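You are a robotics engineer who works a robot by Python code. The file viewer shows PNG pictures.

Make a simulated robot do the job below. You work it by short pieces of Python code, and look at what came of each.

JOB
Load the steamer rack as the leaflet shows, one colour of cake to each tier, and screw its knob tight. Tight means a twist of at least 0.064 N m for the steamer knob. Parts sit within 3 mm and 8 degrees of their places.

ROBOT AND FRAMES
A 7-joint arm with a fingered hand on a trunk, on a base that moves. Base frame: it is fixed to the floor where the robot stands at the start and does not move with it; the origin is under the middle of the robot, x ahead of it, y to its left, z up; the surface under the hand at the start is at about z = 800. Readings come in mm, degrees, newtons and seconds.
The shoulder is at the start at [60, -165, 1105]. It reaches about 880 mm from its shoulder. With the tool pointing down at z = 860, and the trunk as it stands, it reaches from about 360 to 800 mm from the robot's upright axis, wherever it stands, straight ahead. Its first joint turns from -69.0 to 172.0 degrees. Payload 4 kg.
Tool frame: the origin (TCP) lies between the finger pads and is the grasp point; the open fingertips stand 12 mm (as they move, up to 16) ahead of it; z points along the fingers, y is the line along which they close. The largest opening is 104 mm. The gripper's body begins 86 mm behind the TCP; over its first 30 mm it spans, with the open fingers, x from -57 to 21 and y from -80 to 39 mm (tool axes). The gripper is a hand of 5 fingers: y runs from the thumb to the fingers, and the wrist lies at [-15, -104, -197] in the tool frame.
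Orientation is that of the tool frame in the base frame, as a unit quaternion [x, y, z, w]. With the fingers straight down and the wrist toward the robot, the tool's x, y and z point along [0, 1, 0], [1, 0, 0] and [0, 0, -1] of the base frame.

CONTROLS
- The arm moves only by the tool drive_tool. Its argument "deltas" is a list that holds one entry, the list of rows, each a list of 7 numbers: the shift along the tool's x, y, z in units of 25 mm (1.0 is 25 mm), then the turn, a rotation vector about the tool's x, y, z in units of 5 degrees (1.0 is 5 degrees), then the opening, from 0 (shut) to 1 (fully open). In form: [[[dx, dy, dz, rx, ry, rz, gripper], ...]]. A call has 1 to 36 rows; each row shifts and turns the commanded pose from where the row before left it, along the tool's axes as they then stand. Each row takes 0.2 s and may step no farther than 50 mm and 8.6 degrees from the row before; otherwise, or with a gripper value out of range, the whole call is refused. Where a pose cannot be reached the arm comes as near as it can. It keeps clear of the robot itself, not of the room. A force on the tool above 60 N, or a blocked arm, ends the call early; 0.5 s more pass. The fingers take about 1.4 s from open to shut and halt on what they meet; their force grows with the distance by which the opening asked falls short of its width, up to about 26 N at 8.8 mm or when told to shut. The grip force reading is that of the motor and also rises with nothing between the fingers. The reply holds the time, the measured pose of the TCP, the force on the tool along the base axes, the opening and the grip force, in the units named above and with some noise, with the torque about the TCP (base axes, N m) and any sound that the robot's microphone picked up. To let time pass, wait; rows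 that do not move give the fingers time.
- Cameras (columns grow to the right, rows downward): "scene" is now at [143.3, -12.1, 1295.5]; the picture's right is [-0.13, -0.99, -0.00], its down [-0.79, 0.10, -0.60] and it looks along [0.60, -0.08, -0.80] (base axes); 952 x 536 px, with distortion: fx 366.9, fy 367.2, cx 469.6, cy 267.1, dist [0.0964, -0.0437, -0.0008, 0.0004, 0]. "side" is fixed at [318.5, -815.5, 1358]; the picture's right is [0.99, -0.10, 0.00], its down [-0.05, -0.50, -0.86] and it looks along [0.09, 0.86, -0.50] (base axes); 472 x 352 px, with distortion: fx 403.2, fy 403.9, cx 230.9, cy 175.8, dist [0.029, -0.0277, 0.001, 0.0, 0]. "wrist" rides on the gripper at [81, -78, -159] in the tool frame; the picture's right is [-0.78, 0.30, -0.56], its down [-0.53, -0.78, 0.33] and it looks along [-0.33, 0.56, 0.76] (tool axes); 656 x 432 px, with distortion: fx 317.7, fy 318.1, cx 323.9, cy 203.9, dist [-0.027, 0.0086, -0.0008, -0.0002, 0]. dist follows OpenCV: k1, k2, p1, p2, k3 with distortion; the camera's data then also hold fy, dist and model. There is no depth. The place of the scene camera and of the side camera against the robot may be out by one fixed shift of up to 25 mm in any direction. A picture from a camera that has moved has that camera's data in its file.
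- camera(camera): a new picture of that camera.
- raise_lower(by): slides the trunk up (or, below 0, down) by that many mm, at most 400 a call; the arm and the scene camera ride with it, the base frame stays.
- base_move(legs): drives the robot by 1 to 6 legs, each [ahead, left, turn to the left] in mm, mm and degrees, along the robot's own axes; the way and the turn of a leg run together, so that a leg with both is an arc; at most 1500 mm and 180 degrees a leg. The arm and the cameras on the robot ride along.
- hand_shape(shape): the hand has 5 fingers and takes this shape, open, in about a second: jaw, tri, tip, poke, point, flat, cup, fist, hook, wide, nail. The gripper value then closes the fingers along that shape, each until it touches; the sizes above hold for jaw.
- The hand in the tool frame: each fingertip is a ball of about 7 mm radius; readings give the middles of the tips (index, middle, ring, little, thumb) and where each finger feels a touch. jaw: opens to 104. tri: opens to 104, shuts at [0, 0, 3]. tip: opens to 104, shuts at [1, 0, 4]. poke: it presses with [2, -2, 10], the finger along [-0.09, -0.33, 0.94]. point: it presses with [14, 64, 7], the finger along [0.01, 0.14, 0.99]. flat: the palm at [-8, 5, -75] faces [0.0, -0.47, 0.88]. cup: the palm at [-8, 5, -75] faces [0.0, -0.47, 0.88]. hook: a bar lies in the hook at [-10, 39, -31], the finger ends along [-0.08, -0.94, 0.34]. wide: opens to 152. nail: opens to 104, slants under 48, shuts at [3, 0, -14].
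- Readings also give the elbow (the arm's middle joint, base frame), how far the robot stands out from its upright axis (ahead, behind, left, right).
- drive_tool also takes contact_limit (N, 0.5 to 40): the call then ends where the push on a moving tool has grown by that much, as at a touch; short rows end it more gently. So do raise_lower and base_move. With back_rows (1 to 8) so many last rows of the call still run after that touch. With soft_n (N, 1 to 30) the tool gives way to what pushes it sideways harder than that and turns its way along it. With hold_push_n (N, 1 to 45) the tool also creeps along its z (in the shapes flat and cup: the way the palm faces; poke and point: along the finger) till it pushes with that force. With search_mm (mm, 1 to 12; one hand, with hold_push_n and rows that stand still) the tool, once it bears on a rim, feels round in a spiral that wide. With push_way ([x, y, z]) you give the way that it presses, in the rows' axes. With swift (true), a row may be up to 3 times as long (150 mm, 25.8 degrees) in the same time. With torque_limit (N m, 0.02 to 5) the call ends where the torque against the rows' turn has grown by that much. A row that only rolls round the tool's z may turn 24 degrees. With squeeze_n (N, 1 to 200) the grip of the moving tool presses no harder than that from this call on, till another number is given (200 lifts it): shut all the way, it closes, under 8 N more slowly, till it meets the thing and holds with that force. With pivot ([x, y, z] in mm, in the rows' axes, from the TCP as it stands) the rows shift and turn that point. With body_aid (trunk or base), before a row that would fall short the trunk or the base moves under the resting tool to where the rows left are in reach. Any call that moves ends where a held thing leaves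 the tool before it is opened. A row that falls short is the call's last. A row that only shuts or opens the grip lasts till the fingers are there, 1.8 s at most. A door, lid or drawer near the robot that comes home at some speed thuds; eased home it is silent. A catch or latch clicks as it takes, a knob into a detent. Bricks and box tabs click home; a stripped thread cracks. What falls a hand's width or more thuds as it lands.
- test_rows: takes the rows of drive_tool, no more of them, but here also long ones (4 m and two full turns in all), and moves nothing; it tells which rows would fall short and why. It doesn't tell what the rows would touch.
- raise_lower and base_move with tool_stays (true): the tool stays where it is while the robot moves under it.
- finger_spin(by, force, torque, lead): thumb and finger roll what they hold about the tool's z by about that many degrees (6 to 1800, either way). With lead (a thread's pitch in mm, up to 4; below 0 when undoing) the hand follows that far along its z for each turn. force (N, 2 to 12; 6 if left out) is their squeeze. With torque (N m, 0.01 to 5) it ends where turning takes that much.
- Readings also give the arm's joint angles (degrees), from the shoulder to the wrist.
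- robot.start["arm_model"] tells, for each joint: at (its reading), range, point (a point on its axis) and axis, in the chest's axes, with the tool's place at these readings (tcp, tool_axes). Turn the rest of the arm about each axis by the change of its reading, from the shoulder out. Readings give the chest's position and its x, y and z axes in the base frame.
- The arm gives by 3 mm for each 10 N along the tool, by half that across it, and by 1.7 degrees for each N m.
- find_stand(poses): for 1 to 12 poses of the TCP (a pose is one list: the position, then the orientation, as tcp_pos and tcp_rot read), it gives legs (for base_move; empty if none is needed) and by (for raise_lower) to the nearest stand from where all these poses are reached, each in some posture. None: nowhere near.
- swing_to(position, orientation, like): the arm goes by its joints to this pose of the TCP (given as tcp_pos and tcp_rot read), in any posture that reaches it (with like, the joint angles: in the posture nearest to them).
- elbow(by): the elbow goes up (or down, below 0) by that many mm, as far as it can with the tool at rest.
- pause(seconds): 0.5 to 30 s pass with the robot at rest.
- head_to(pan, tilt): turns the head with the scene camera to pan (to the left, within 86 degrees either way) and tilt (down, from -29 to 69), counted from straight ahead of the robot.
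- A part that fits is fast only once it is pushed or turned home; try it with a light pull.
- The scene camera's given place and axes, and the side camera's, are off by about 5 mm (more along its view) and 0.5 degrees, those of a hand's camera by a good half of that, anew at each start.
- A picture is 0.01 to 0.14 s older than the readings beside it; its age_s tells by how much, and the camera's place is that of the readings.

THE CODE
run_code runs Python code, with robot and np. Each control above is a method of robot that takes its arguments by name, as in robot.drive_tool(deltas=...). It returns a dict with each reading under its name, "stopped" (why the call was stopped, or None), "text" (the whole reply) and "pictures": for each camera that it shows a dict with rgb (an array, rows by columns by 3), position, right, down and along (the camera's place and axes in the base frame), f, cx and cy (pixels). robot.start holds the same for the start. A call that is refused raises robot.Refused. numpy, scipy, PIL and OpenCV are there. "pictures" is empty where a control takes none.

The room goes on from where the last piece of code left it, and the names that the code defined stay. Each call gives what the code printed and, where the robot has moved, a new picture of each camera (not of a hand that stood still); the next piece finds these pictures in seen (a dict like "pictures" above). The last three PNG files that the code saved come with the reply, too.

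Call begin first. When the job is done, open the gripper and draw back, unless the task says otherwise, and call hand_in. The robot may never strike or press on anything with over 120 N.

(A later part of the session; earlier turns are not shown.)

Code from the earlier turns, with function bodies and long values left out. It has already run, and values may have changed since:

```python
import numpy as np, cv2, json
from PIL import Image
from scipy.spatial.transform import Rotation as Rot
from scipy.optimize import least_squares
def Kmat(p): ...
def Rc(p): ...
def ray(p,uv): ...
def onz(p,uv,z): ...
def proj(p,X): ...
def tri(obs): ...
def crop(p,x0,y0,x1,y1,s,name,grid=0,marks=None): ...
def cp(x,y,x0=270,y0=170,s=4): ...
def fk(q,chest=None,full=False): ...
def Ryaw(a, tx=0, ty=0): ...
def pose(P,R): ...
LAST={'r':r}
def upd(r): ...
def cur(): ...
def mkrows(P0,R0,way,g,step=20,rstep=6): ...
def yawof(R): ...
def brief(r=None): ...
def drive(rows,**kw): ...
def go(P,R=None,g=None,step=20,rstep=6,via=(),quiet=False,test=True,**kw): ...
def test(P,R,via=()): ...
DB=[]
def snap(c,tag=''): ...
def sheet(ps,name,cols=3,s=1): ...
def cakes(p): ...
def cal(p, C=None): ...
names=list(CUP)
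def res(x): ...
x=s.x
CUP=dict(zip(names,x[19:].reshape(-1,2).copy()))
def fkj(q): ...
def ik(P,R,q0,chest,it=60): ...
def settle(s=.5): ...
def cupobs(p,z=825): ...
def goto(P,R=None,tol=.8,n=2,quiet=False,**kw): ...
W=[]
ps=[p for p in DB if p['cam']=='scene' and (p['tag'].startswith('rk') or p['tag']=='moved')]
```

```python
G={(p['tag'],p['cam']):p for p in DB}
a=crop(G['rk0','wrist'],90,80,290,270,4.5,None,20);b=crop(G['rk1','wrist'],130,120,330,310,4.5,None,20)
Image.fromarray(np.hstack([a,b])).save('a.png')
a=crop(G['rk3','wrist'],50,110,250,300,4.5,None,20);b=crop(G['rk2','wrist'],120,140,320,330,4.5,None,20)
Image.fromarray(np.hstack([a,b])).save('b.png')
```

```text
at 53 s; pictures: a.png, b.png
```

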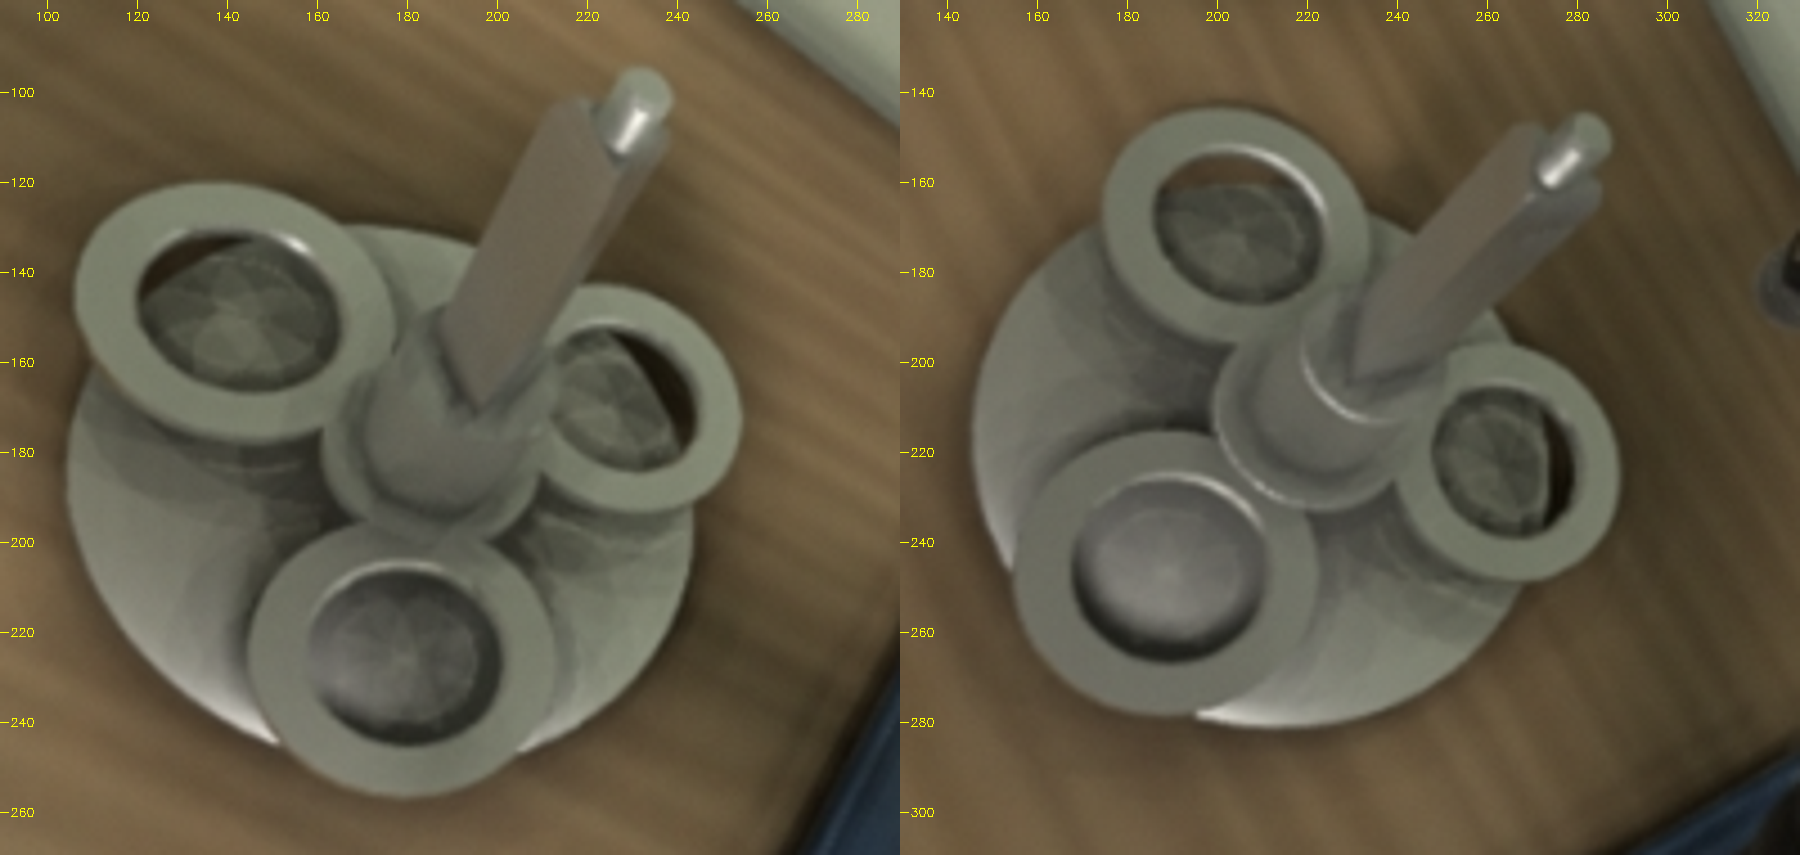

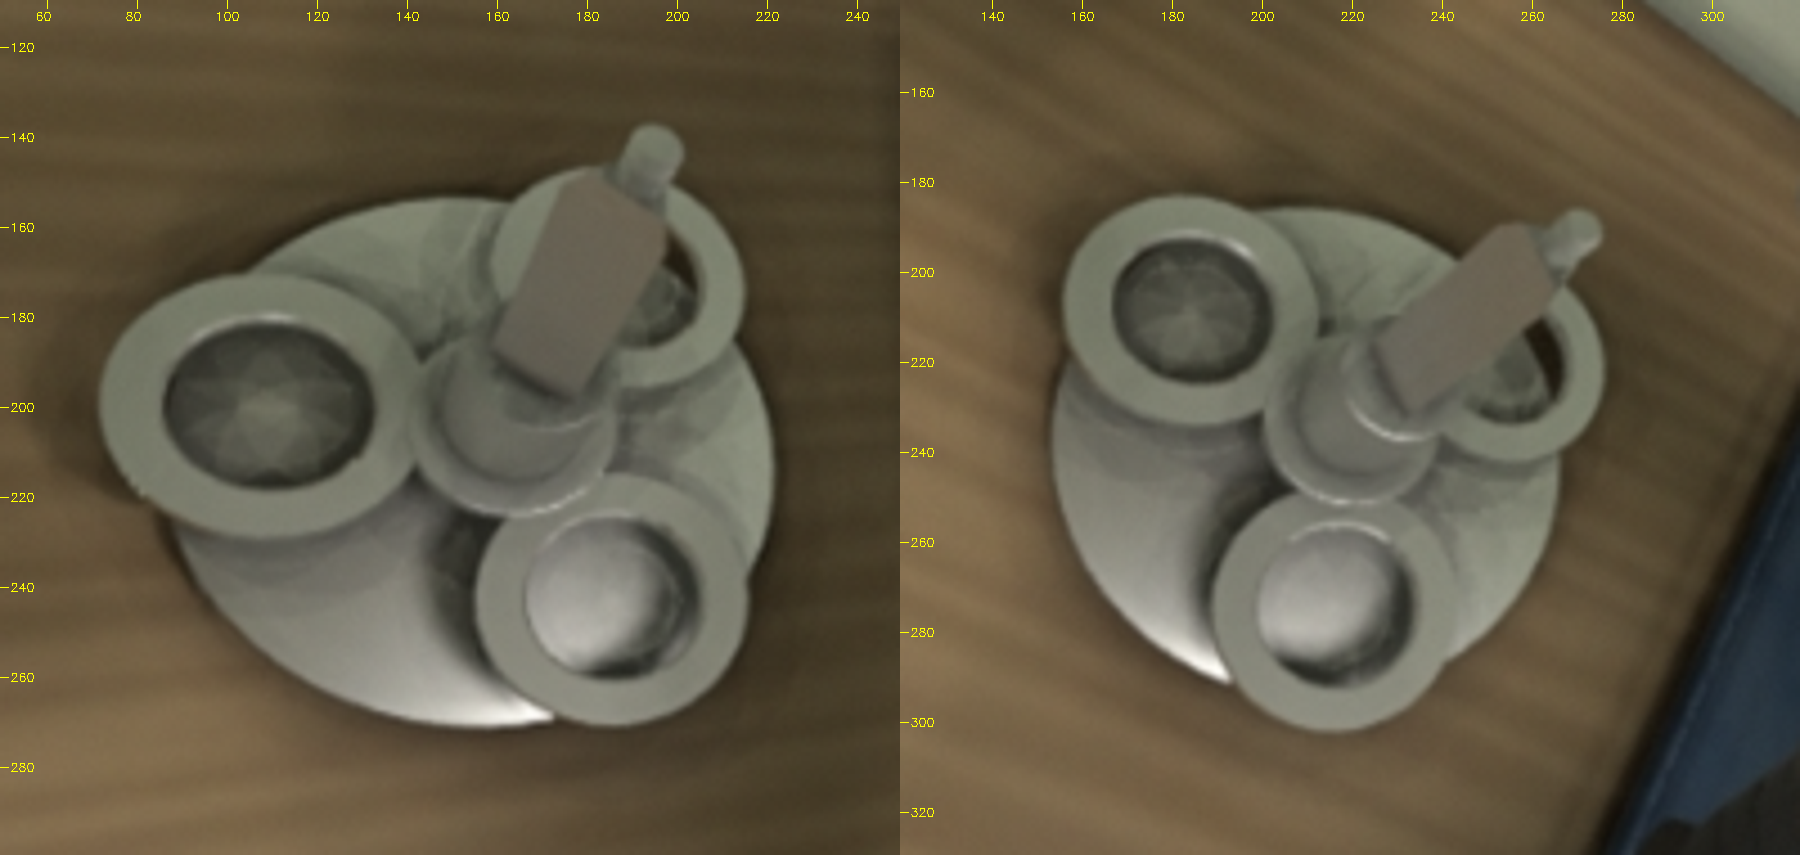

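```python
def getobs(idx):
    O=[]
    for i in idx:
        p=DB[i];q=cal(p)
        for c,e,k,sd in cakes(p):
            P3=onz(q,k,825)[:,:2]
            cx=np.linalg.lstsq(np.c_[2*P3,np.ones(len(P3))],(P3**2).sum(1),rcond=None)[0]
            n=min([n for n in CUP if n[0]==c],key=lambda n:np.linalg.norm(CUP[n]-cx[:2]))
            rad=np.sqrt(cx[2]+cx[0]**2+cx[1]**2)
            if np.linalg.norm(CUP[n]-cx[:2])<12 and 19<rad<25: O.append((i,n,proj(q,[cx[0],cx[1],825]),rad))
    return O
OBS=getobs(range(len(DB)))
s=least_squares(res,x,loss='soft_l1',f_scale=.7)
x=s.x;print(x[:6],x[6:12],x[12:18],x[18]);print(dict(zip(names,x[19:].reshape(-1,2))))
rr=s.fun[:2*len(OBS)].reshape(-1,2)
for i in sorted(set(o[0] for o in OBS)):
    m=[j for j,o in enumerate(OBS) if o[0]==i]
    if DB[i]['cam']=='wrist':print(i,DB[i]['cam'],DB[i]['tag'],len(m),rr[m].mean(0),rr[m].std(0),np.mean([OBS[j][3] for j in m]))
CAL={'wrist':x[:6].copy(),'scene':x[6:12].copy(),'side':x[12:18].copy()};CUP=dict(zip(names,x[19:].reshape(-1,2).copy()))
def c2(x,y,x0,y0,s=4.5,off=0): return (x0+(x-off)/s-.5,y0+y/s-.5)
V=[cal(G['rk0','wrist']),cal(G['rk1','wrist']),cal(G['rk3','wrist']),cal(G['rk2','wrist'])]
org=[(90,80,4.5,0),(130,120,4.5,900),(50,110,4.5,0),(120,140,4.5,900)]
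for nm,pts in [('top',[(643,93),(1586,138),(655,151),(1578,230)]),('A',[(238,310),(1237,224),(268,402),(1192,307)]),('C',[(403,652),(1168,567),(612,595),(1335,605)])]:
    print(nm,tri([(v,c2(*pt,*o)) for v,pt,o in zip(V,pts,org)]))
print('B',tri([(v,c2(*pt,*o)) for v,pt,o in zip(V[:2],[(620,395),(1505,460)],org)]))
```

```text
[-0.4  -4.11  0.15  0.01 -0.13  0.12] [ 3.84 -4.44 -5.58  0.26  0.63 -0.31] [ 13.26 -11.39  -9.85  -0.03   0.13   0.12] 826.2398030148756
{'g1': array([ 625.03, -222.12]), 'p1': array([ 621.58, -353.8 ]), 'y1': array([479.18, -94.2 ]), 'y2': array([ 469.22, -175.55]), 'p2': array([433.38, -16.68]), 'g2': array([395.65, -97.27]), 'p3': array([ 391.72, -170.2 ]), 'y3': array([ 386.79, -262.63]), 'g3': array([ 380.77, -336.71])}
1 wrist start 4 [-0.03 -0.04] [0.09 0.19] 21.528297576407123
4 wrist s1 4 [-0.24  0.56] [0.05 0.08] 22.234128957655066
6 wrist sv0 5 [0.2  0.27] [0.14 0.14] 23.016931554300434
9 wrist sv1 5 [-0.45 -0.1 ] [0.25 0.22] 23.126228462563564
12 wrist sv2 2 [ 0.07 -1.36] [0.   0.09] 22.710715422667107
15 wrist sv3 3 [-1.17  0.25] [0.54 0.06] 22.800645526731923
18 wrist sv4 4 [0.74 0.18] [0.35 0.15] 23.18104315952197
21 wrist sv5 4 [-0.2 -0.6] [0.15 0.27] 22.99042798178268
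25 wrist moved 5 [ 0.68 -0.47] [0.33 0.27] 22.329222305332046
26 wrist rk0 1 [0.34 0.24] [0. 0.] 20.92385073561943
30 wrist rk2 2 [ 0.04 -1.13] [0.22 0.15] 21.381107084218506
32 wrist rk3 1 [-0.58  0.72] [0. 0.] 23.77616318653687
34 wrist rk4 6 [-0.04  0.4 ] [0.06 0.24] 22.13712835901195
36 wrist rk5 6 [0.17 0.03] [0.2  0.29] 22.602774098257253
top (array([535.84, 143.95, 953.29]), [0.45194546239834854, 1.7322674929478141, 0.9527061018430355, 1.8635605601023455])
A (array([540.22, 190.23, 821.95]), [0.5537853325659486, 0.7533596300973417, 1.5031619464959316, 1.4687543232511817])
C (array([493.99, 125.83, 822.32]), [0.5072663847999808, 0.749020349006712, 1.4241804225159045, 1.892353039423962])
B (array([576.31, 117.91, 817.44]), [0.1718327906877714, 0.1720624300046828])
at 53 s; pictures: none, as the robot has not moved
```

```python
from scipy.ndimage import map_coordinates, gaussian_filter
def circ(c,r,n=60,a0=0,a1=360):
    t=np.radians(np.linspace(a0,a1,n,endpoint=False));return np.c_[c[0]+r*np.cos(t),c[1]+r*np.sin(t),np.full(n,c[2])]
def edges(p,uv,nrm,w,thr=3):
    if 'sm' not in p: p['sm']=[gaussian_filter(p['rgb'][...,k].astype(float),.6) for k in range(3)]
    ts=np.arange(-w-.5,w+.51,.25)
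    S=uv[:,None,:]+nrm[:,None,:]*ts[None,:,None]
    I=np.stack([map_coordinates(im,[S[...,1],S[...,0]],order=1,mode='nearest') for im in p['sm']],-1)
    g=np.linalg.norm(I[:,4:]-I[:,:-4],axis=-1);tt=ts[2:-2]
    j=g.argmax(1);ok=(g.max(1)>thr)&(j>0)&(j<len(tt)-1)
    H,Wd=p['rgb'].shape[:2];ok&=(uv[:,0]>3)&(uv[:,0]<Wd-4)&(uv[:,1]>3)&(uv[:,1]<H-4)
    return uv+nrm*tt[j][:,None],ok
def fitmodel(ps,model,x0,free,ws=(5,3,2,1.5),shift=False,thr=5):
    x=np.array(x0,float);free=list(free);sh=np.zeros((len(ps),2))
    for w in ws:
        D=[]
        X,T=model(x)
        for k,p in enumerate(ps):
            uv=proj(p,X)+sh[k];t=proj(p,X+T*.2)+sh[k]-uv;t/=np.linalg.norm(t,axis=1)[:,None];n=np.c_[t[:,1],-t[:,0]]
            e,ok=edges(p,uv,n,w,thr)
            if 'mask' in p: ok&=~p['mask'][np.clip(uv[:,1].astype(int),0,p['mask'].shape[0]-1),np.clip(uv[:,0].astype(int),0,p['mask'].shape[1]-1)]
            D.append((e,n,ok))
        def f(v):
            xx=x.copy();xx[free]=v[:len(free)];X,_=model(xx);s_=v[len(free):].reshape(-1,2) if shift else sh
            return np.r_[np.concatenate([(((proj(p,X)+s_[k]-e)*n).sum(1))[ok] for k,(p,(e,n,ok)) in enumerate(zip(ps,D))]),s_.ravel()*1.]
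        s=least_squares(f,np.r_[x[free],sh.ravel() if shift else []],loss='cauchy',f_scale=.4,diff_step=None,x_scale=1.)
        x[free]=s.x[:len(free)]
        if shift: sh=s.x[len(free):].reshape(-1,2)
    return x,sh,(len(s.fun),float(np.median(np.abs(s.fun))))
def circT(c,r,n=60):
    X=circ(c,r,n);d=(X-np.array(c))/r;return X,np.c_[-d[:,1],d[:,0],np.zeros(n)]
def ringsmodel(x):
    cx,cy,z,th,d,ro,ri=x[:7];L=[]
    for k in range(3):
        a=np.radians(th+120*k);c=[cx+d*np.cos(a),cy+d*np.sin(a),z]
        L+=[circT(c,ro,60),circT(c,ri,40)]
    return np.vstack([l[0] for l in L]),np.vstack([l[1] for l in L])
def show(ps,X,name,sh=None,s=4,cols=2,size=200,ctr=None):
    ims=[]
    for k,p in enumerate(ps):
        uv=proj(p,X).reshape(-1,2)+(sh[k] if sh is not None else 0);c=(uv.min(0)+uv.max(0))/2 if ctr is None else proj(p,ctr)
        x0,y0=int(c[0]-size/2),int(c[1]-size/2)
        ims.append(crop(p,x0,y0,x0+size,y0+size,s,None,20,uv))
    sheet(ims,name,cols)
RK,sh,q=fitmodel(V,ringsmodel,[536.5,144,821,85,47,26,17],range(7),shift=True);print(RK,sh,q)
show(V,ringsmodel(RK)[0],'a.png',sh,s=3,cols=4,size=160)
VT=[cal(G[t,'wrist']) for t in ['sv0','sv1','sv3','sv4','sv5','rk4','rk5']]
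T1,sh,q=fitmodel(VT,ringsmodel,[583,-92,806,-4,*RK[4:]],range(7),shift=True);print(T1,sh,q)
show(VT,ringsmodel(T1)[0],'b.png',sh,s=2.5,cols=4,size=180)
VT=[cal(G[t,'wrist']) for t in ['sv1','sv2','sv3','rk5']]
T2,sh,q=fitmodel(VT,ringsmodel,[499,-315,806,80,*RK[4:]],range(7),shift=True);print(T2,sh,q)
show(VT,ringsmodel(T2)[0],'c.png',sh,s=2.5,cols=4,size=180)
```

```text
[536.53 144.2  819.75  84.52  46.13  29.24  18.79] [[ 0.69 -0.18]
 [ 1.53 -0.77]
 [ 1.59 -1.05]
 [-0.1   1.36]] (1035, 0.25373781055518396)
[588.24 -91.38 801.53  -3.95  46.03  29.09  19.04] [[ 0.    0.12]
 [ 0.35 -0.04]
 [ 1.02 -0.49]
 [-0.5  -0.38]
 [ 0.8   1.11]
 [ 0.72 -0.52]
 [ 0.61  0.  ]] (1905, 0.25295562133607724)
[ 501.71 -315.95  802.72   80.31   46.01   29.1    19.1 ] [[ 0.34 -0.22]
 [-0.13  1.71]
 [ 1.08 -0.59]
 [-0.43 -0.24]] (1127, 0.2510821833619862)
at 53 s; pictures: a.png, b.png, c.png
```

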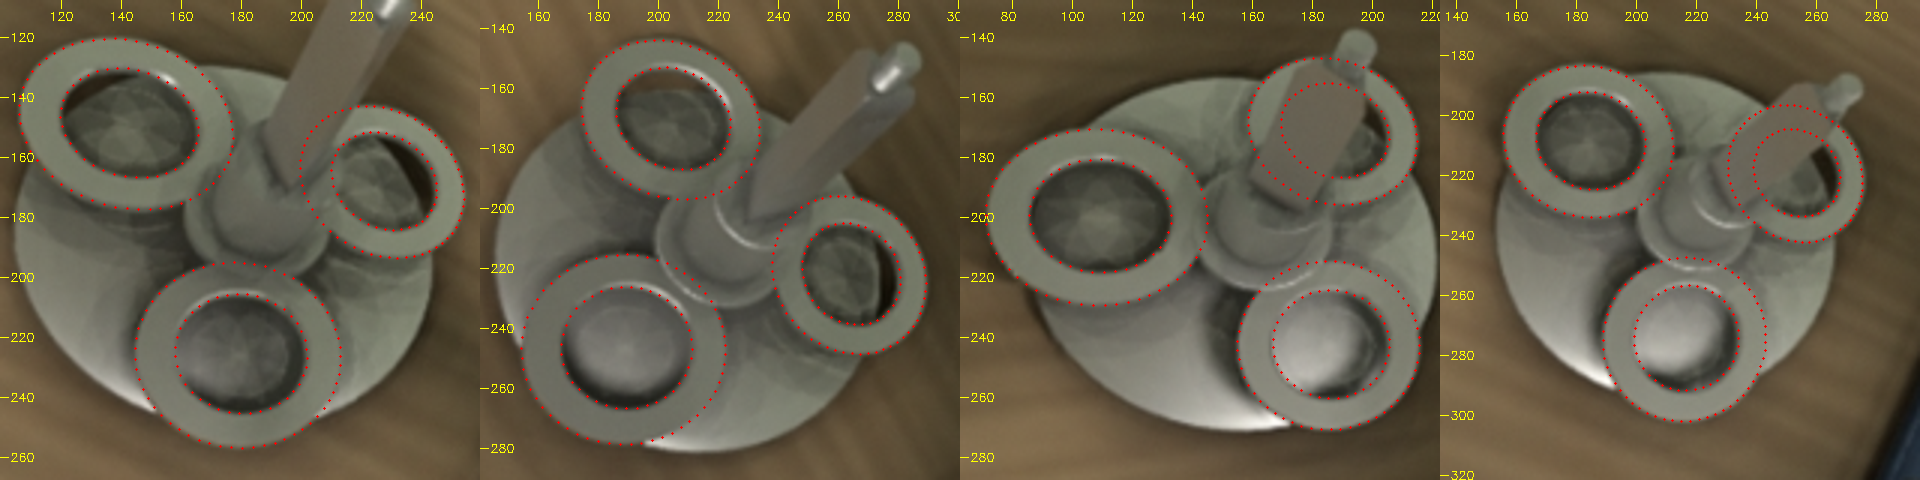

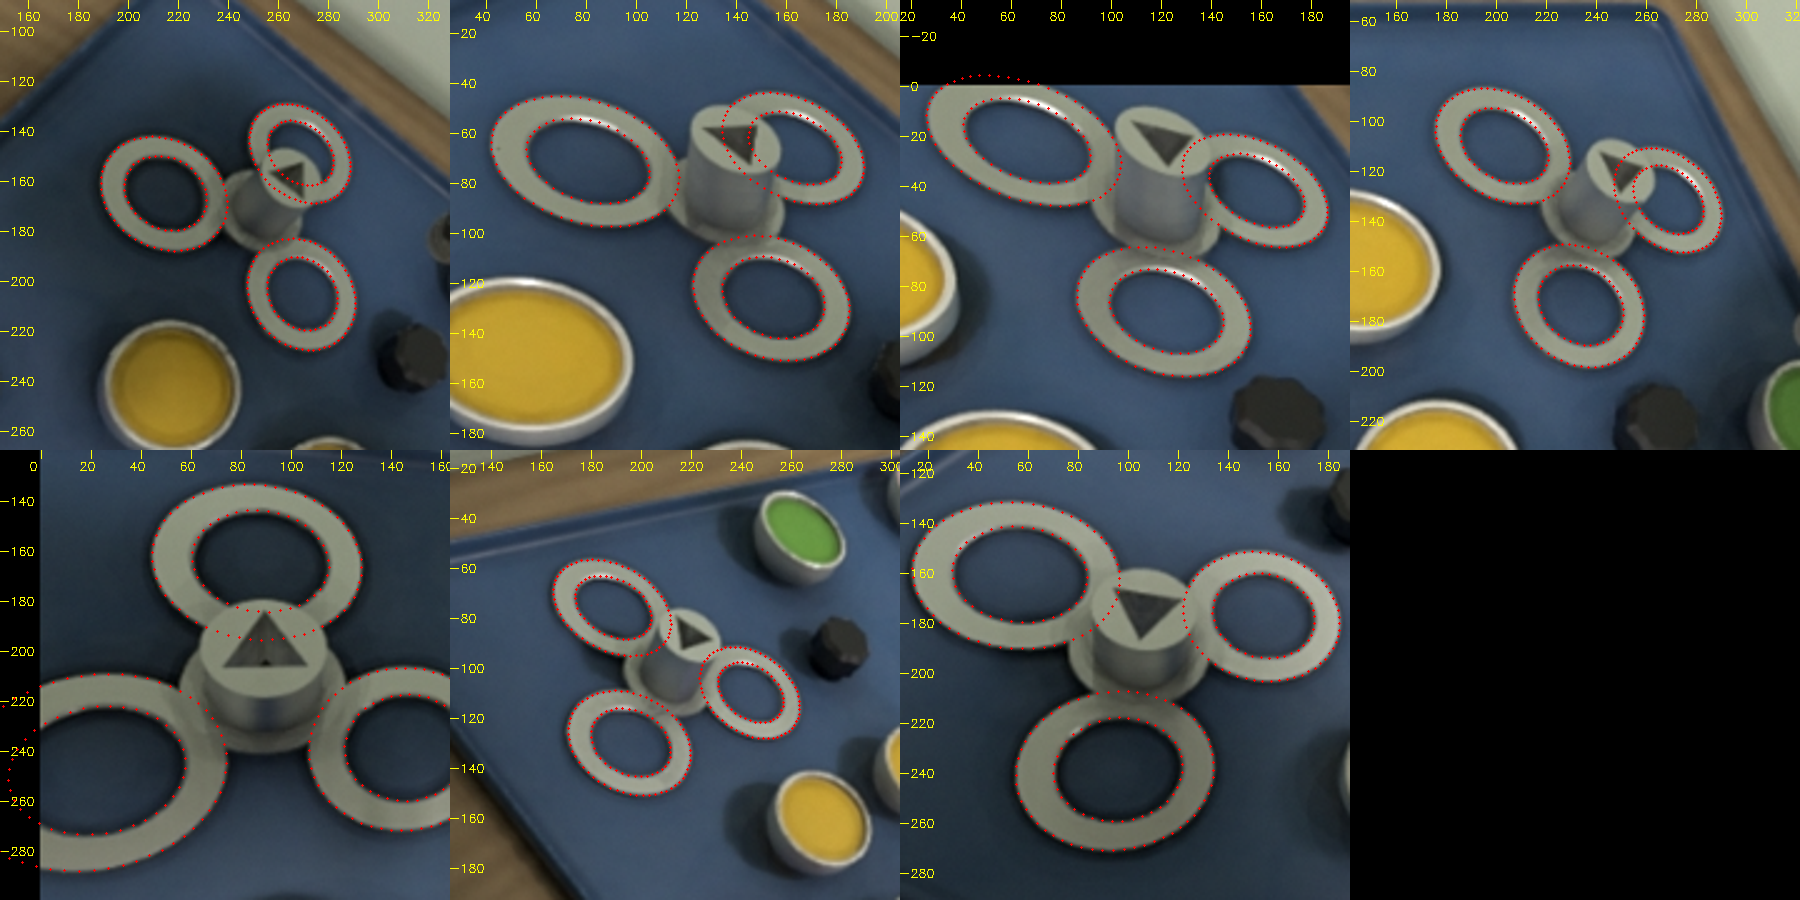

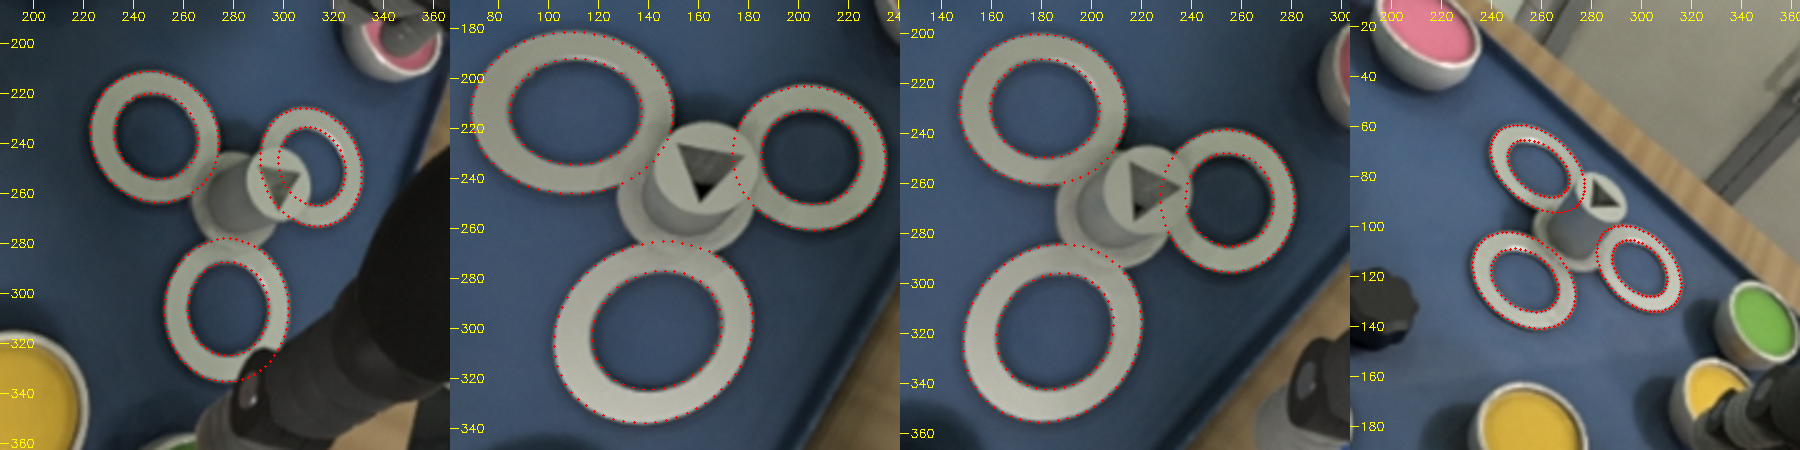

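```python
def onecirc(x): return circT(x[:3],x[3],80)
for n,tags in [('y1',['sv0','sv1','sv4','sv5','rk4','rk5']),('y2',['sv0','sv1','sv3','sv4','sv5','rk4','rk5']),('g1',['sv1','sv2','sv3','sv5','rk4','rk5'])]:
    VT=[cal(G[t,'wrist']) for t in tags]
    c,sh,q=fitmodel(VT,onecirc,[*CUP[n],827,27.5],range(4),ws=(2,1.5,1.5),shift=True);print(n,c,q)
show(VT,onecirc(c)[0],'a.png',sh,s=4,cols=3,size=100)
VT=[cal(G[t,'wrist']) for t in ['sv0','sv1','sv3','sv4','sv5','rk4','rk5']]
c,sh,q=fitmodel(VT,onecirc,[*T1[:2],841,15],range(4),ws=(4,2,1.5),shift=True);print('hub',c,q)
show(VT,onecirc(c)[0],'b.png',sh,s=4,cols=4,size=100)
w=cal(G['rk0','wrist']);print('back edge',onz(w,[(152,0),(340,150)],798))
w=cal(G['rk3','wrist']);print('back edge',onz(w,[(0,32),(430,125)],798))
goto([400,60,900],Ryaw(0),via=[([420,0,960],Ryaw(-30))])
r=drive([[0,0,0,0,0,0,.1]]);print(r['text'])
goto([400,60,830],Ryaw(0),g=.1)
r=go([400,60,795],Ryaw(0),step=1.5,contact_limit=2);print(settle()['text'])
snap('wrist','touch');snap('scene','touch');snap('side','touch')
```

```text
y1 [479.88 -94.38 826.34  27.25] (492, 0.23404409354188938)
y2 [ 470.56 -175.95  825.34   27.37] (567, 0.23836616802295973)
g1 [ 625.82 -222.73  825.79   27.4 ] (469, 0.23049426119938649)
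hub [587.37 -91.53 841.03  14.97] (554, 0.23216486413346768)
back edge [[727.46 295.6  798.  ]
 [723.33  -5.01 798.  ]]
back edge [[ 725.53  276.84  798.  ]
 [ 732.87 -429.93  798.  ]]
P [399.0, 59.3, 901.5] yaw -0.3 err [-1.  -0.7  1.5] F [0.11, 0.05, 0.23] w 101.6 q [109, 48, -126, 143, -138, 74, -73] elb [289.4, -246.4, 1227.2]
t: 61.6
tcp_pos: [399.0, 59.3, 901.5]
tcp_rot: [0.709, 0.705, -0.002, 0.0]
ft_force: [0.8, -0.1, 0.1]
mean force: [0.04, 0.06, -0.07]
torque: [-0.01, -0.01, 0.0]
grip_width: 8.3
grasp_force: 0.0
shape: tri
fingertips: [[8.0, 9.8, 3.6], [-9.0, 10.2, 2.8], [-24.1, -7.2, -57.9], [-36.3, -8.1, -61.9], [0.4, -7.6, 2.1]]
joint angles: [109.0, 48.1, -125.9, 143.4, -138.4, 74.4, -73.4]
elbow: [289.4, -246.4, 1227.2]
joints allow a turn about the tool's z of: [290.0, -50.0]
trunk travel left (down, up): [-656.0, 254.0]
robot x, y, heading: [4.3, 163.8, 0.1]
stands out: [451.0, 240.0, 240.0, 486.0]
chest position: [2.2, 158.7, 1159.6]
chest axes: [[1.0, 0.0001, -0.002], [-0.0001, 1.0, 0.0026], [0.002, -0.0026, 1.0]]
head pan, tilt: [-14.9, 55.0]
P [400.0, 59.2, 830.3] yaw 0.2 err [ 0.  -0.8  0.3] F [0.15, -0.04, 0.13] w 9.9 q [96, 47, -127, 139, -152, 74, -71] elb [304.7, -239.6, 1165.3]
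t 69.5 P [400.4, 59.2, 812.0] yaw 0.1 zax [-0.004, 0.001, -1.0] F [-0.1, 0.0, 1.9] T [0.02, -0.01, 0.05] w 9.9 gf 0.1 q [93.3, 48.1, -125.5, 138.3, -152.8, 74.3, -72.4] STOP:stopped in row 15: the force on the tool changed by as much as was asked; the commanded pose now lies on the row's line, as far along as the tool got
    touch: [[5.2, 13.8, 11.9], -, -, -, -]
   err [ 0.4 -0.8 17. ] [0.08 0.24 0.08]
t: 70.0
tcp_pos: [400.3, 58.8, 811.8]
tcp_rot: [0.707, 0.708, -0.002, -0.002]
ft_force: [-0.5, 0.5, 1.3]
mean force: [0.13, 0.53, 0.81]
torque: [0.01, 0.01, 0.0]
grip_width: 11.7
grasp_force: 0.1
shape: tri
fingertips: [[9.6, 13.0, 3.9], [-9.2, 11.7, 4.2], [-25.1, -7.3, -54.4], [-35.7, -8.0, -62.1], [-0.1, -12.6, 3.0]]
touch: [-, -, -, -, [4.7, -15.4, 11.8]]
joint angles: [93.3, 48.1, -125.5, 138.3, -152.7, 74.3, -72.5]
elbow: [297.4, -246.9, 1146.3]
trunk travel left (down, up): [-636.0, 274.0]
robot x, y, heading: [4.3, 163.8, 0.1]
stands out: [452.0, 240.0, 240.0, 486.0]
chest position: [2.0, 157.8, 1141.3]
chest axes: [[1.0, 0.0001, -0.002], [-0.0001, 1.0, 0.0025], [0.002, -0.0025, 1.0]]
head pan, tilt: [-14.9, 55.0]
at 70 s; pictures: scene, wrist, side, a.png, b.png
```

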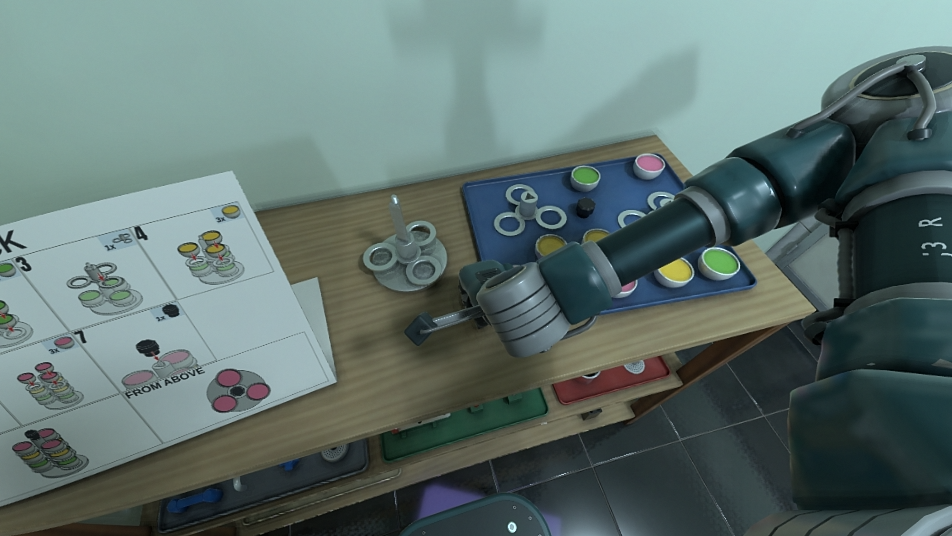

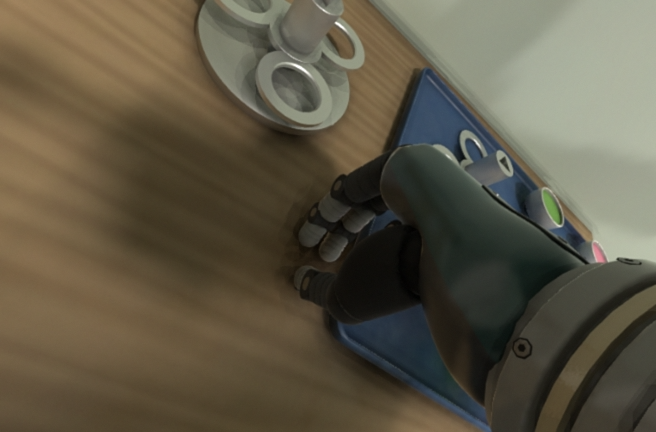

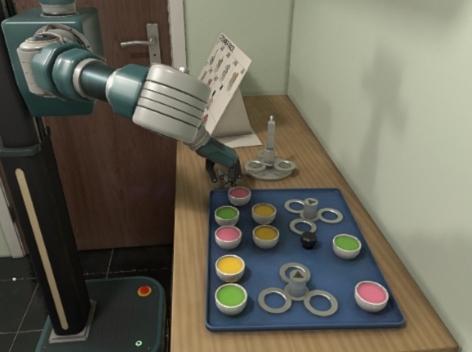

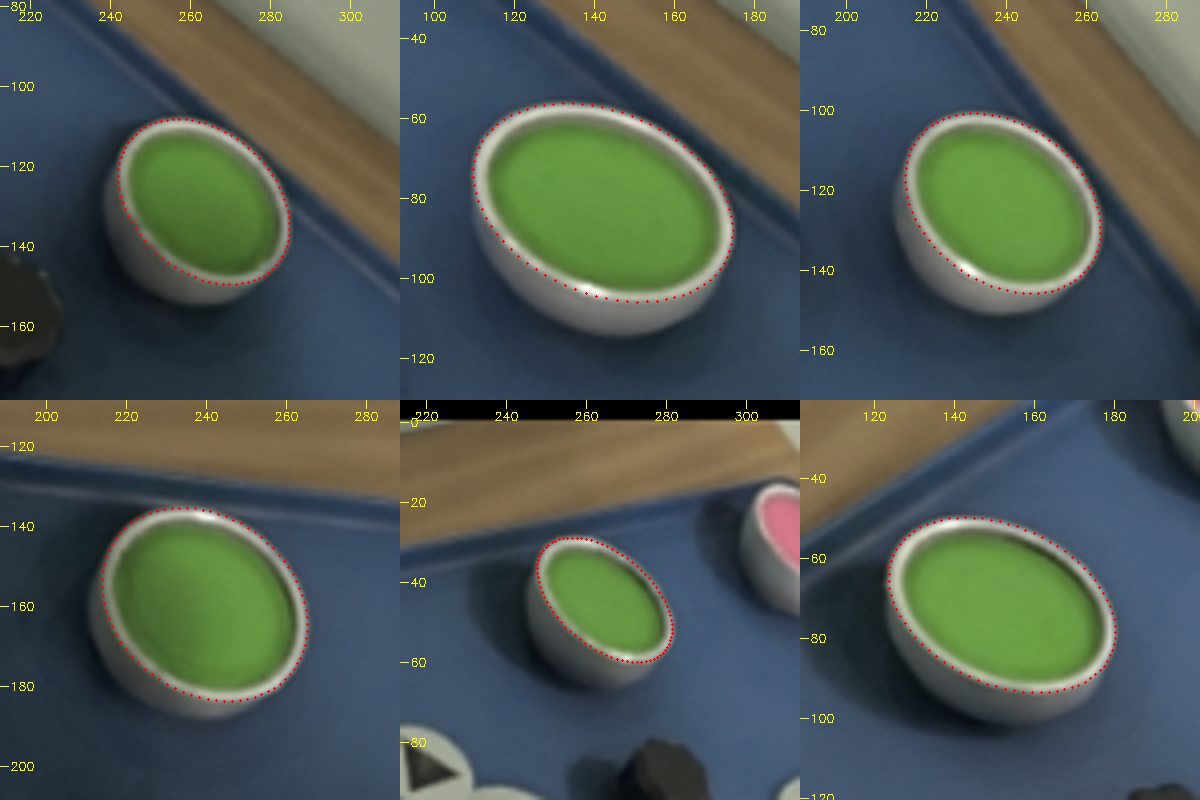

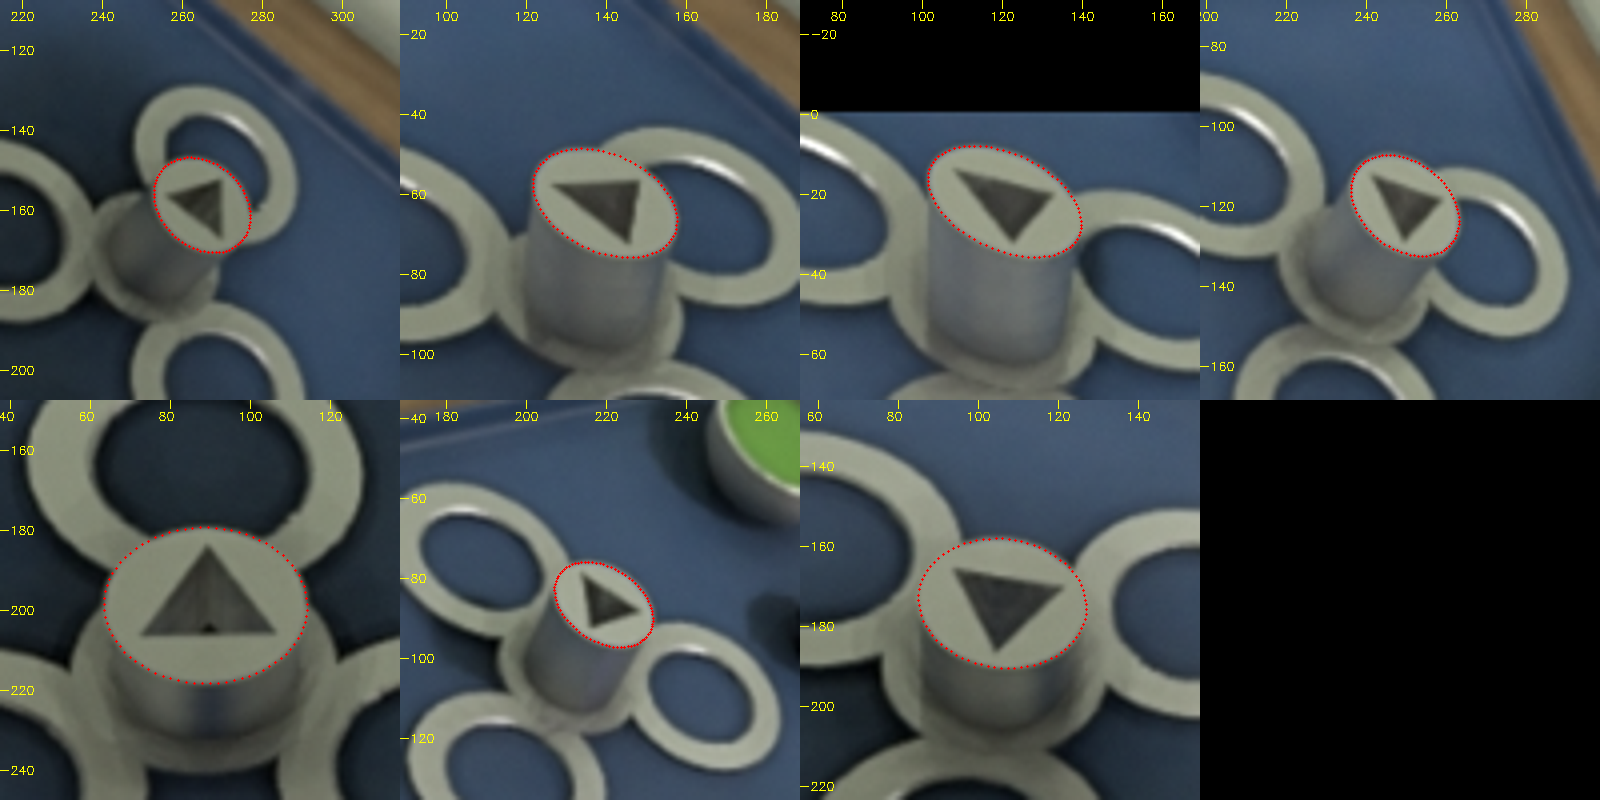

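```python
goto([420,40,900],Ryaw(-10),via=[([400,59,860],Ryaw(0))],g=1)
obs=[]
ims=[]
for t,uv in [('rk0',(24,84)),('rk1',(158,91)),('rk2',(86,156)),('s1',(41,70))]:
    p=G[t,'wrist'];g=cv2.cvtColor(p['rgb'],cv2.COLOR_RGB2GRAY)
    c=cv2.cornerSubPix(g,np.array([[uv]],'f'),(4,4),(-1,-1),(3,40,.01))[0,0];obs.append((cal(p),c))
    ims.append(crop(p,uv[0]-20,uv[1]-20,uv[0]+20,uv[1]+20,8,None,0,c))
print(tri(obs))
sheet(ims,'a.png',4)
crop(G['sv0','side'],200,180,420,335,7,'b.png',20)
```

```text
P [420.2, 39.4, 899.3] yaw -10.3 err [ 0.2 -0.6 -0.7] F [0.24, 0.34, -0.2] w 97.2 q [104, 51, -118, 140, -134, 81, -72] elb [283.8, -254.0, 1198.8]
(array([544.18, 299.49, 798.39]), [0.42079189560084035, 1.4230992661496322, 1.7724198936401103, 0.405304926391369])
at 75 s; pictures: scene, wrist, side, a.png, b.png
```

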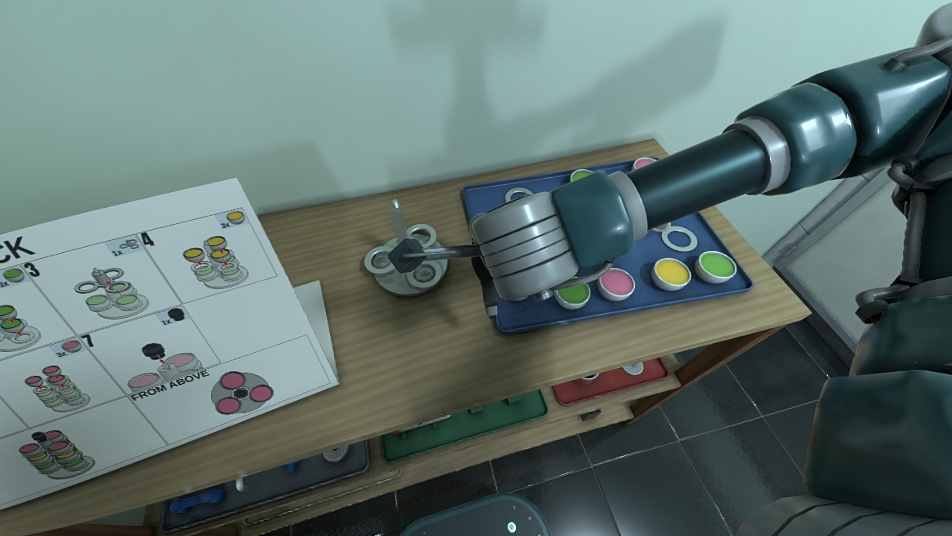

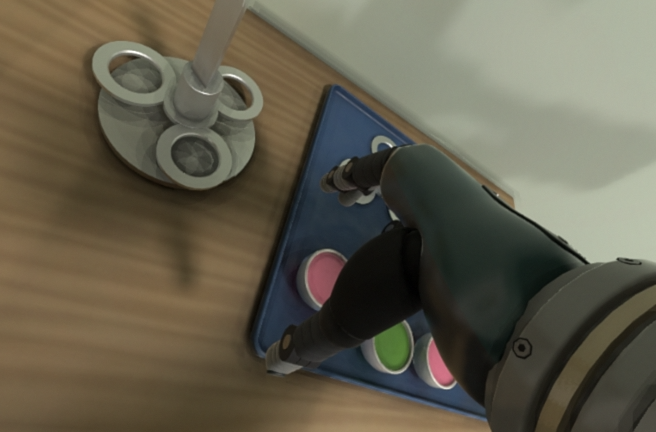

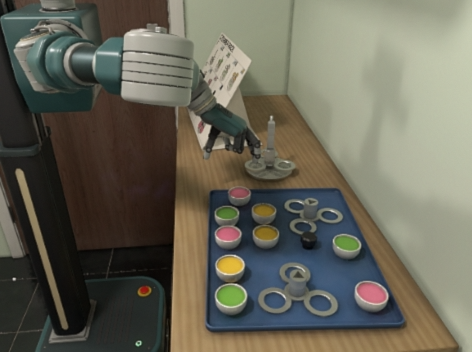

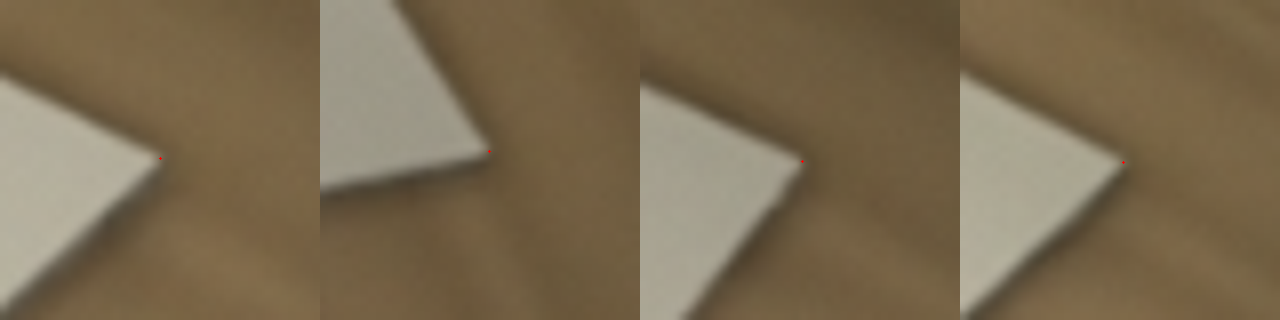

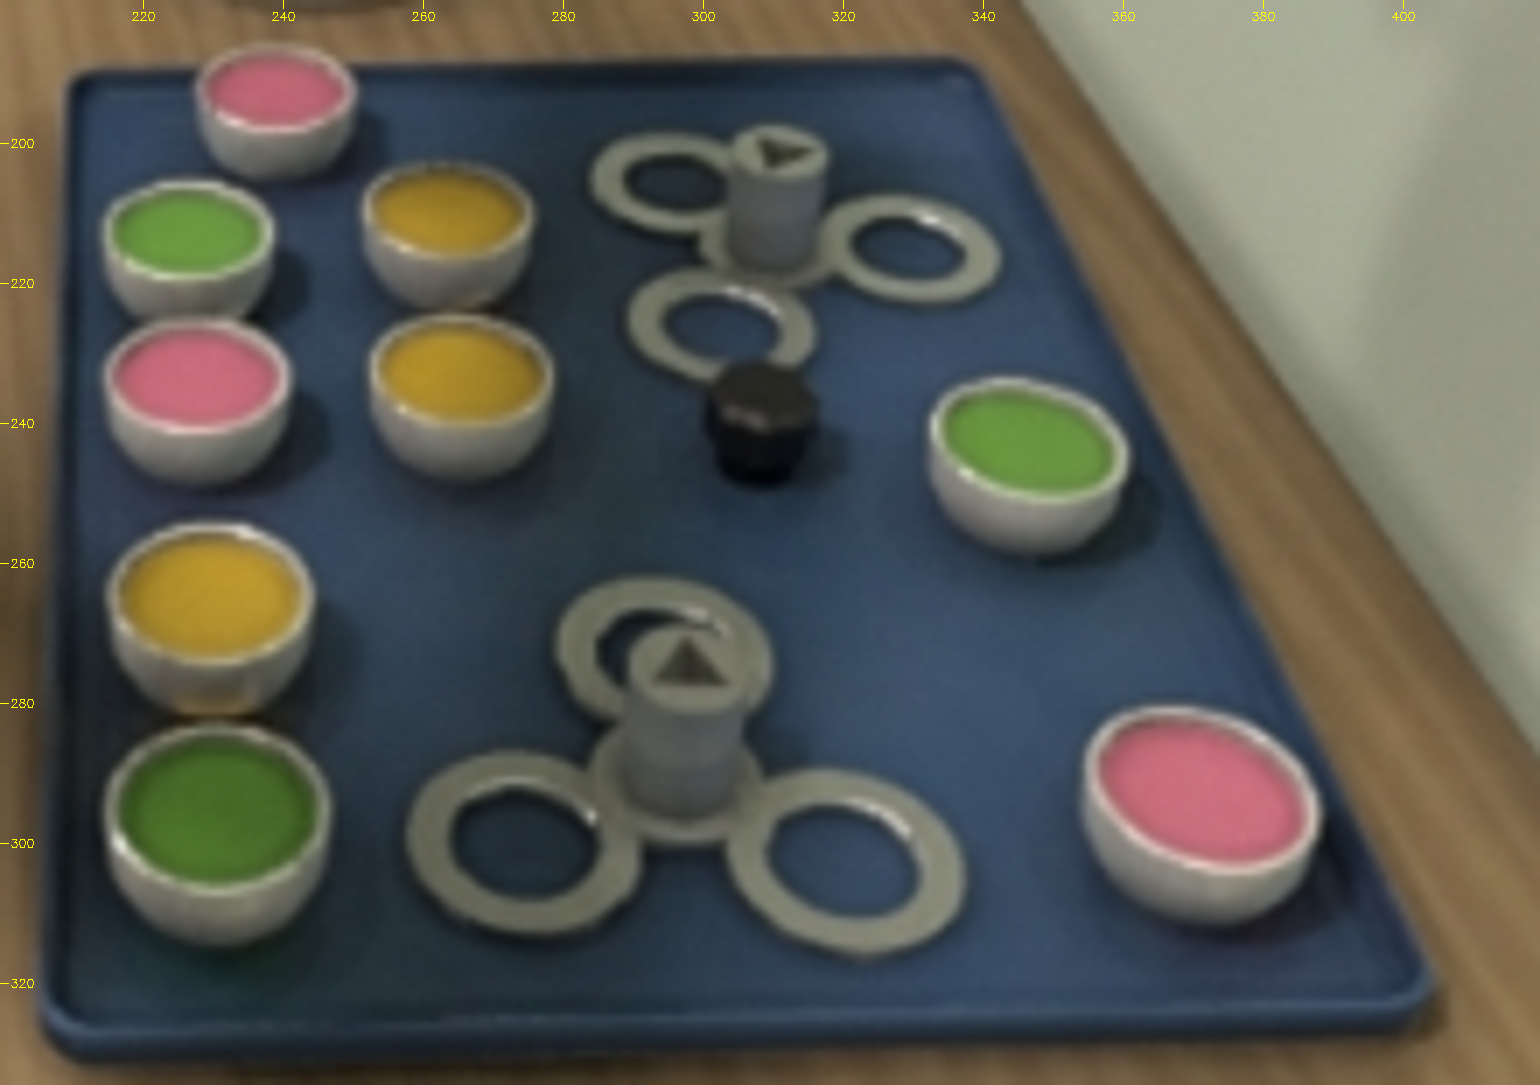

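```python
CAL['wrist'][2]-=3;CAL['scene'][2]+=3;CAL['side'][2]+=3
RK[2]+=3;T1[2]+=3;T2[2]+=3
for n in CUP: CUP[n]=CUP[n]+np.array([.6,-.3])
ZR=829.
print('knob',tri([(cal(G['sv1','wrist']),(211,156)),(cal(G['sv2','wrist']),(57,107)),(cal(G['sv5','wrist']),(225,229)),(cal(G['rk5','wrist']),(196,131))]))
KN=np.array([555.,-189.])
LEFT=set(CUP)|{'T1','T2','knob'}
def obst():
    o=[(CUP[n],27.5,n) for n in CUP if n in LEFT]
    if 'T1' in LEFT:o.append((T1[:2],15,'T1'))
    if 'T2' in LEFT:o.append((T2[:2],15,'T2'))
    if 'knob' in LEFT:o.append((KN,17,'knob'))
    return o
def clear(n,a,c=None,half=45):
    c=CUP[n] if c is None else c;R=Ryaw(a);best=99
    for t in [[9,half,0],[-9,half,0],[0,-half,0],[9,half+6,0],[-9,half+6,0],[0,-half-6,0]]:
        X=c+(R@t)[:2]
        for o,rad,m in obst():
            if m!=n: best=min(best,np.linalg.norm(X-o)-rad-8)
    return best
for n in CUP: print(n,[(a,round(clear(n,a))) for a in range(-70,30,10)])
n='g2'
goto([*CUP[n],880],Ryaw(-45),g=.72)
w=snap('wrist','pre');print(LAST['r']['fingertips'])
q=cal(w);c,sh,qq=fitmodel([q],onecirc,[*CUP[n],ZR,27.3],[0,1],ws=(4,2,1.5));print(c,qq)
show([q],onecirc(c)[0],'a.png',s=4,size=200,cols=1)
```

```text
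knob (array([ 555.99, -192.12,  825.44]), [0.6065078315685177, 1.0249431600224994, 0.7093948352265149, 0.11064394233314123])
g1 [(-70, 30), (-60, 21), (-50, 13), (-40, 7), (-30, 3), (-20, 3), (-10, 7), (0, 14), (10, 22), (20, 31)]
p1 [(-70, 51), (-60, 57), (-50, 64), (-40, 59), (-30, 54), (-20, 52), (-10, 53), (0, 56), (10, 62), (20, 68)]
y1 [(-70, 0), (-60, 4), (-50, 5), (-40, 10), (-30, 13), (-20, 6), (-10, 0), (0, -3), (10, -2), (20, 3)]
y2 [(-70, 8), (-60, 16), (-50, 21), (-40, 12), (-30, 3), (-20, -4), (-10, -8), (0, -8), (10, -5), (20, 2)]
p2 [(-70, 3), (-60, 4), (-50, 3), (-40, 4), (-30, 9), (-20, 16), (-10, 24), (0, 33), (10, 37), (20, 28)]
g2 [(-70, -10), (-60, -3), (-50, 5), (-40, 13), (-30, 5), (-20, -1), (-10, -4), (0, -2), (10, -4), (20, -2)]
p3 [(-70, -3), (-60, 6), (-50, 12), (-40, 3), (-30, -4), (-20, -9), (-10, -9), (0, -9), (10, -9), (20, -5)]
y3 [(-70, -8), (-60, -1), (-50, 8), (-40, 16), (-30, 24), (-20, 32), (-10, 40), (0, 47), (10, 41), (20, 33)]
g3 [(-70, 0), (-60, 8), (-50, 17), (-40, 25), (-30, 33), (-20, 41), (-10, 48), (0, 40), (10, 33), (20, 25)]
P [394.7, -97.5, 879.4] yaw -45.0 err [-1.55  0.07 -0.6 ] F [-0.35, -0.54, 0.04] w 76.8 q [101, 69, -122, 140, -136, 92, -59] elb [196.2, -312.6, 1172.0]
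[[9.3, 44.1, 3.6], [-9.5, 44.0, 3.7], [-25.1, -7.3, -54.4], [-36.9, -7.9, -62.5], [-0.5, -44.8, 2.8]]
[395.11 -97.51 829.    27.3 ] (82, 0.22435132781675413)
at 81 s; pictures: scene, wrist, side, a.png
```

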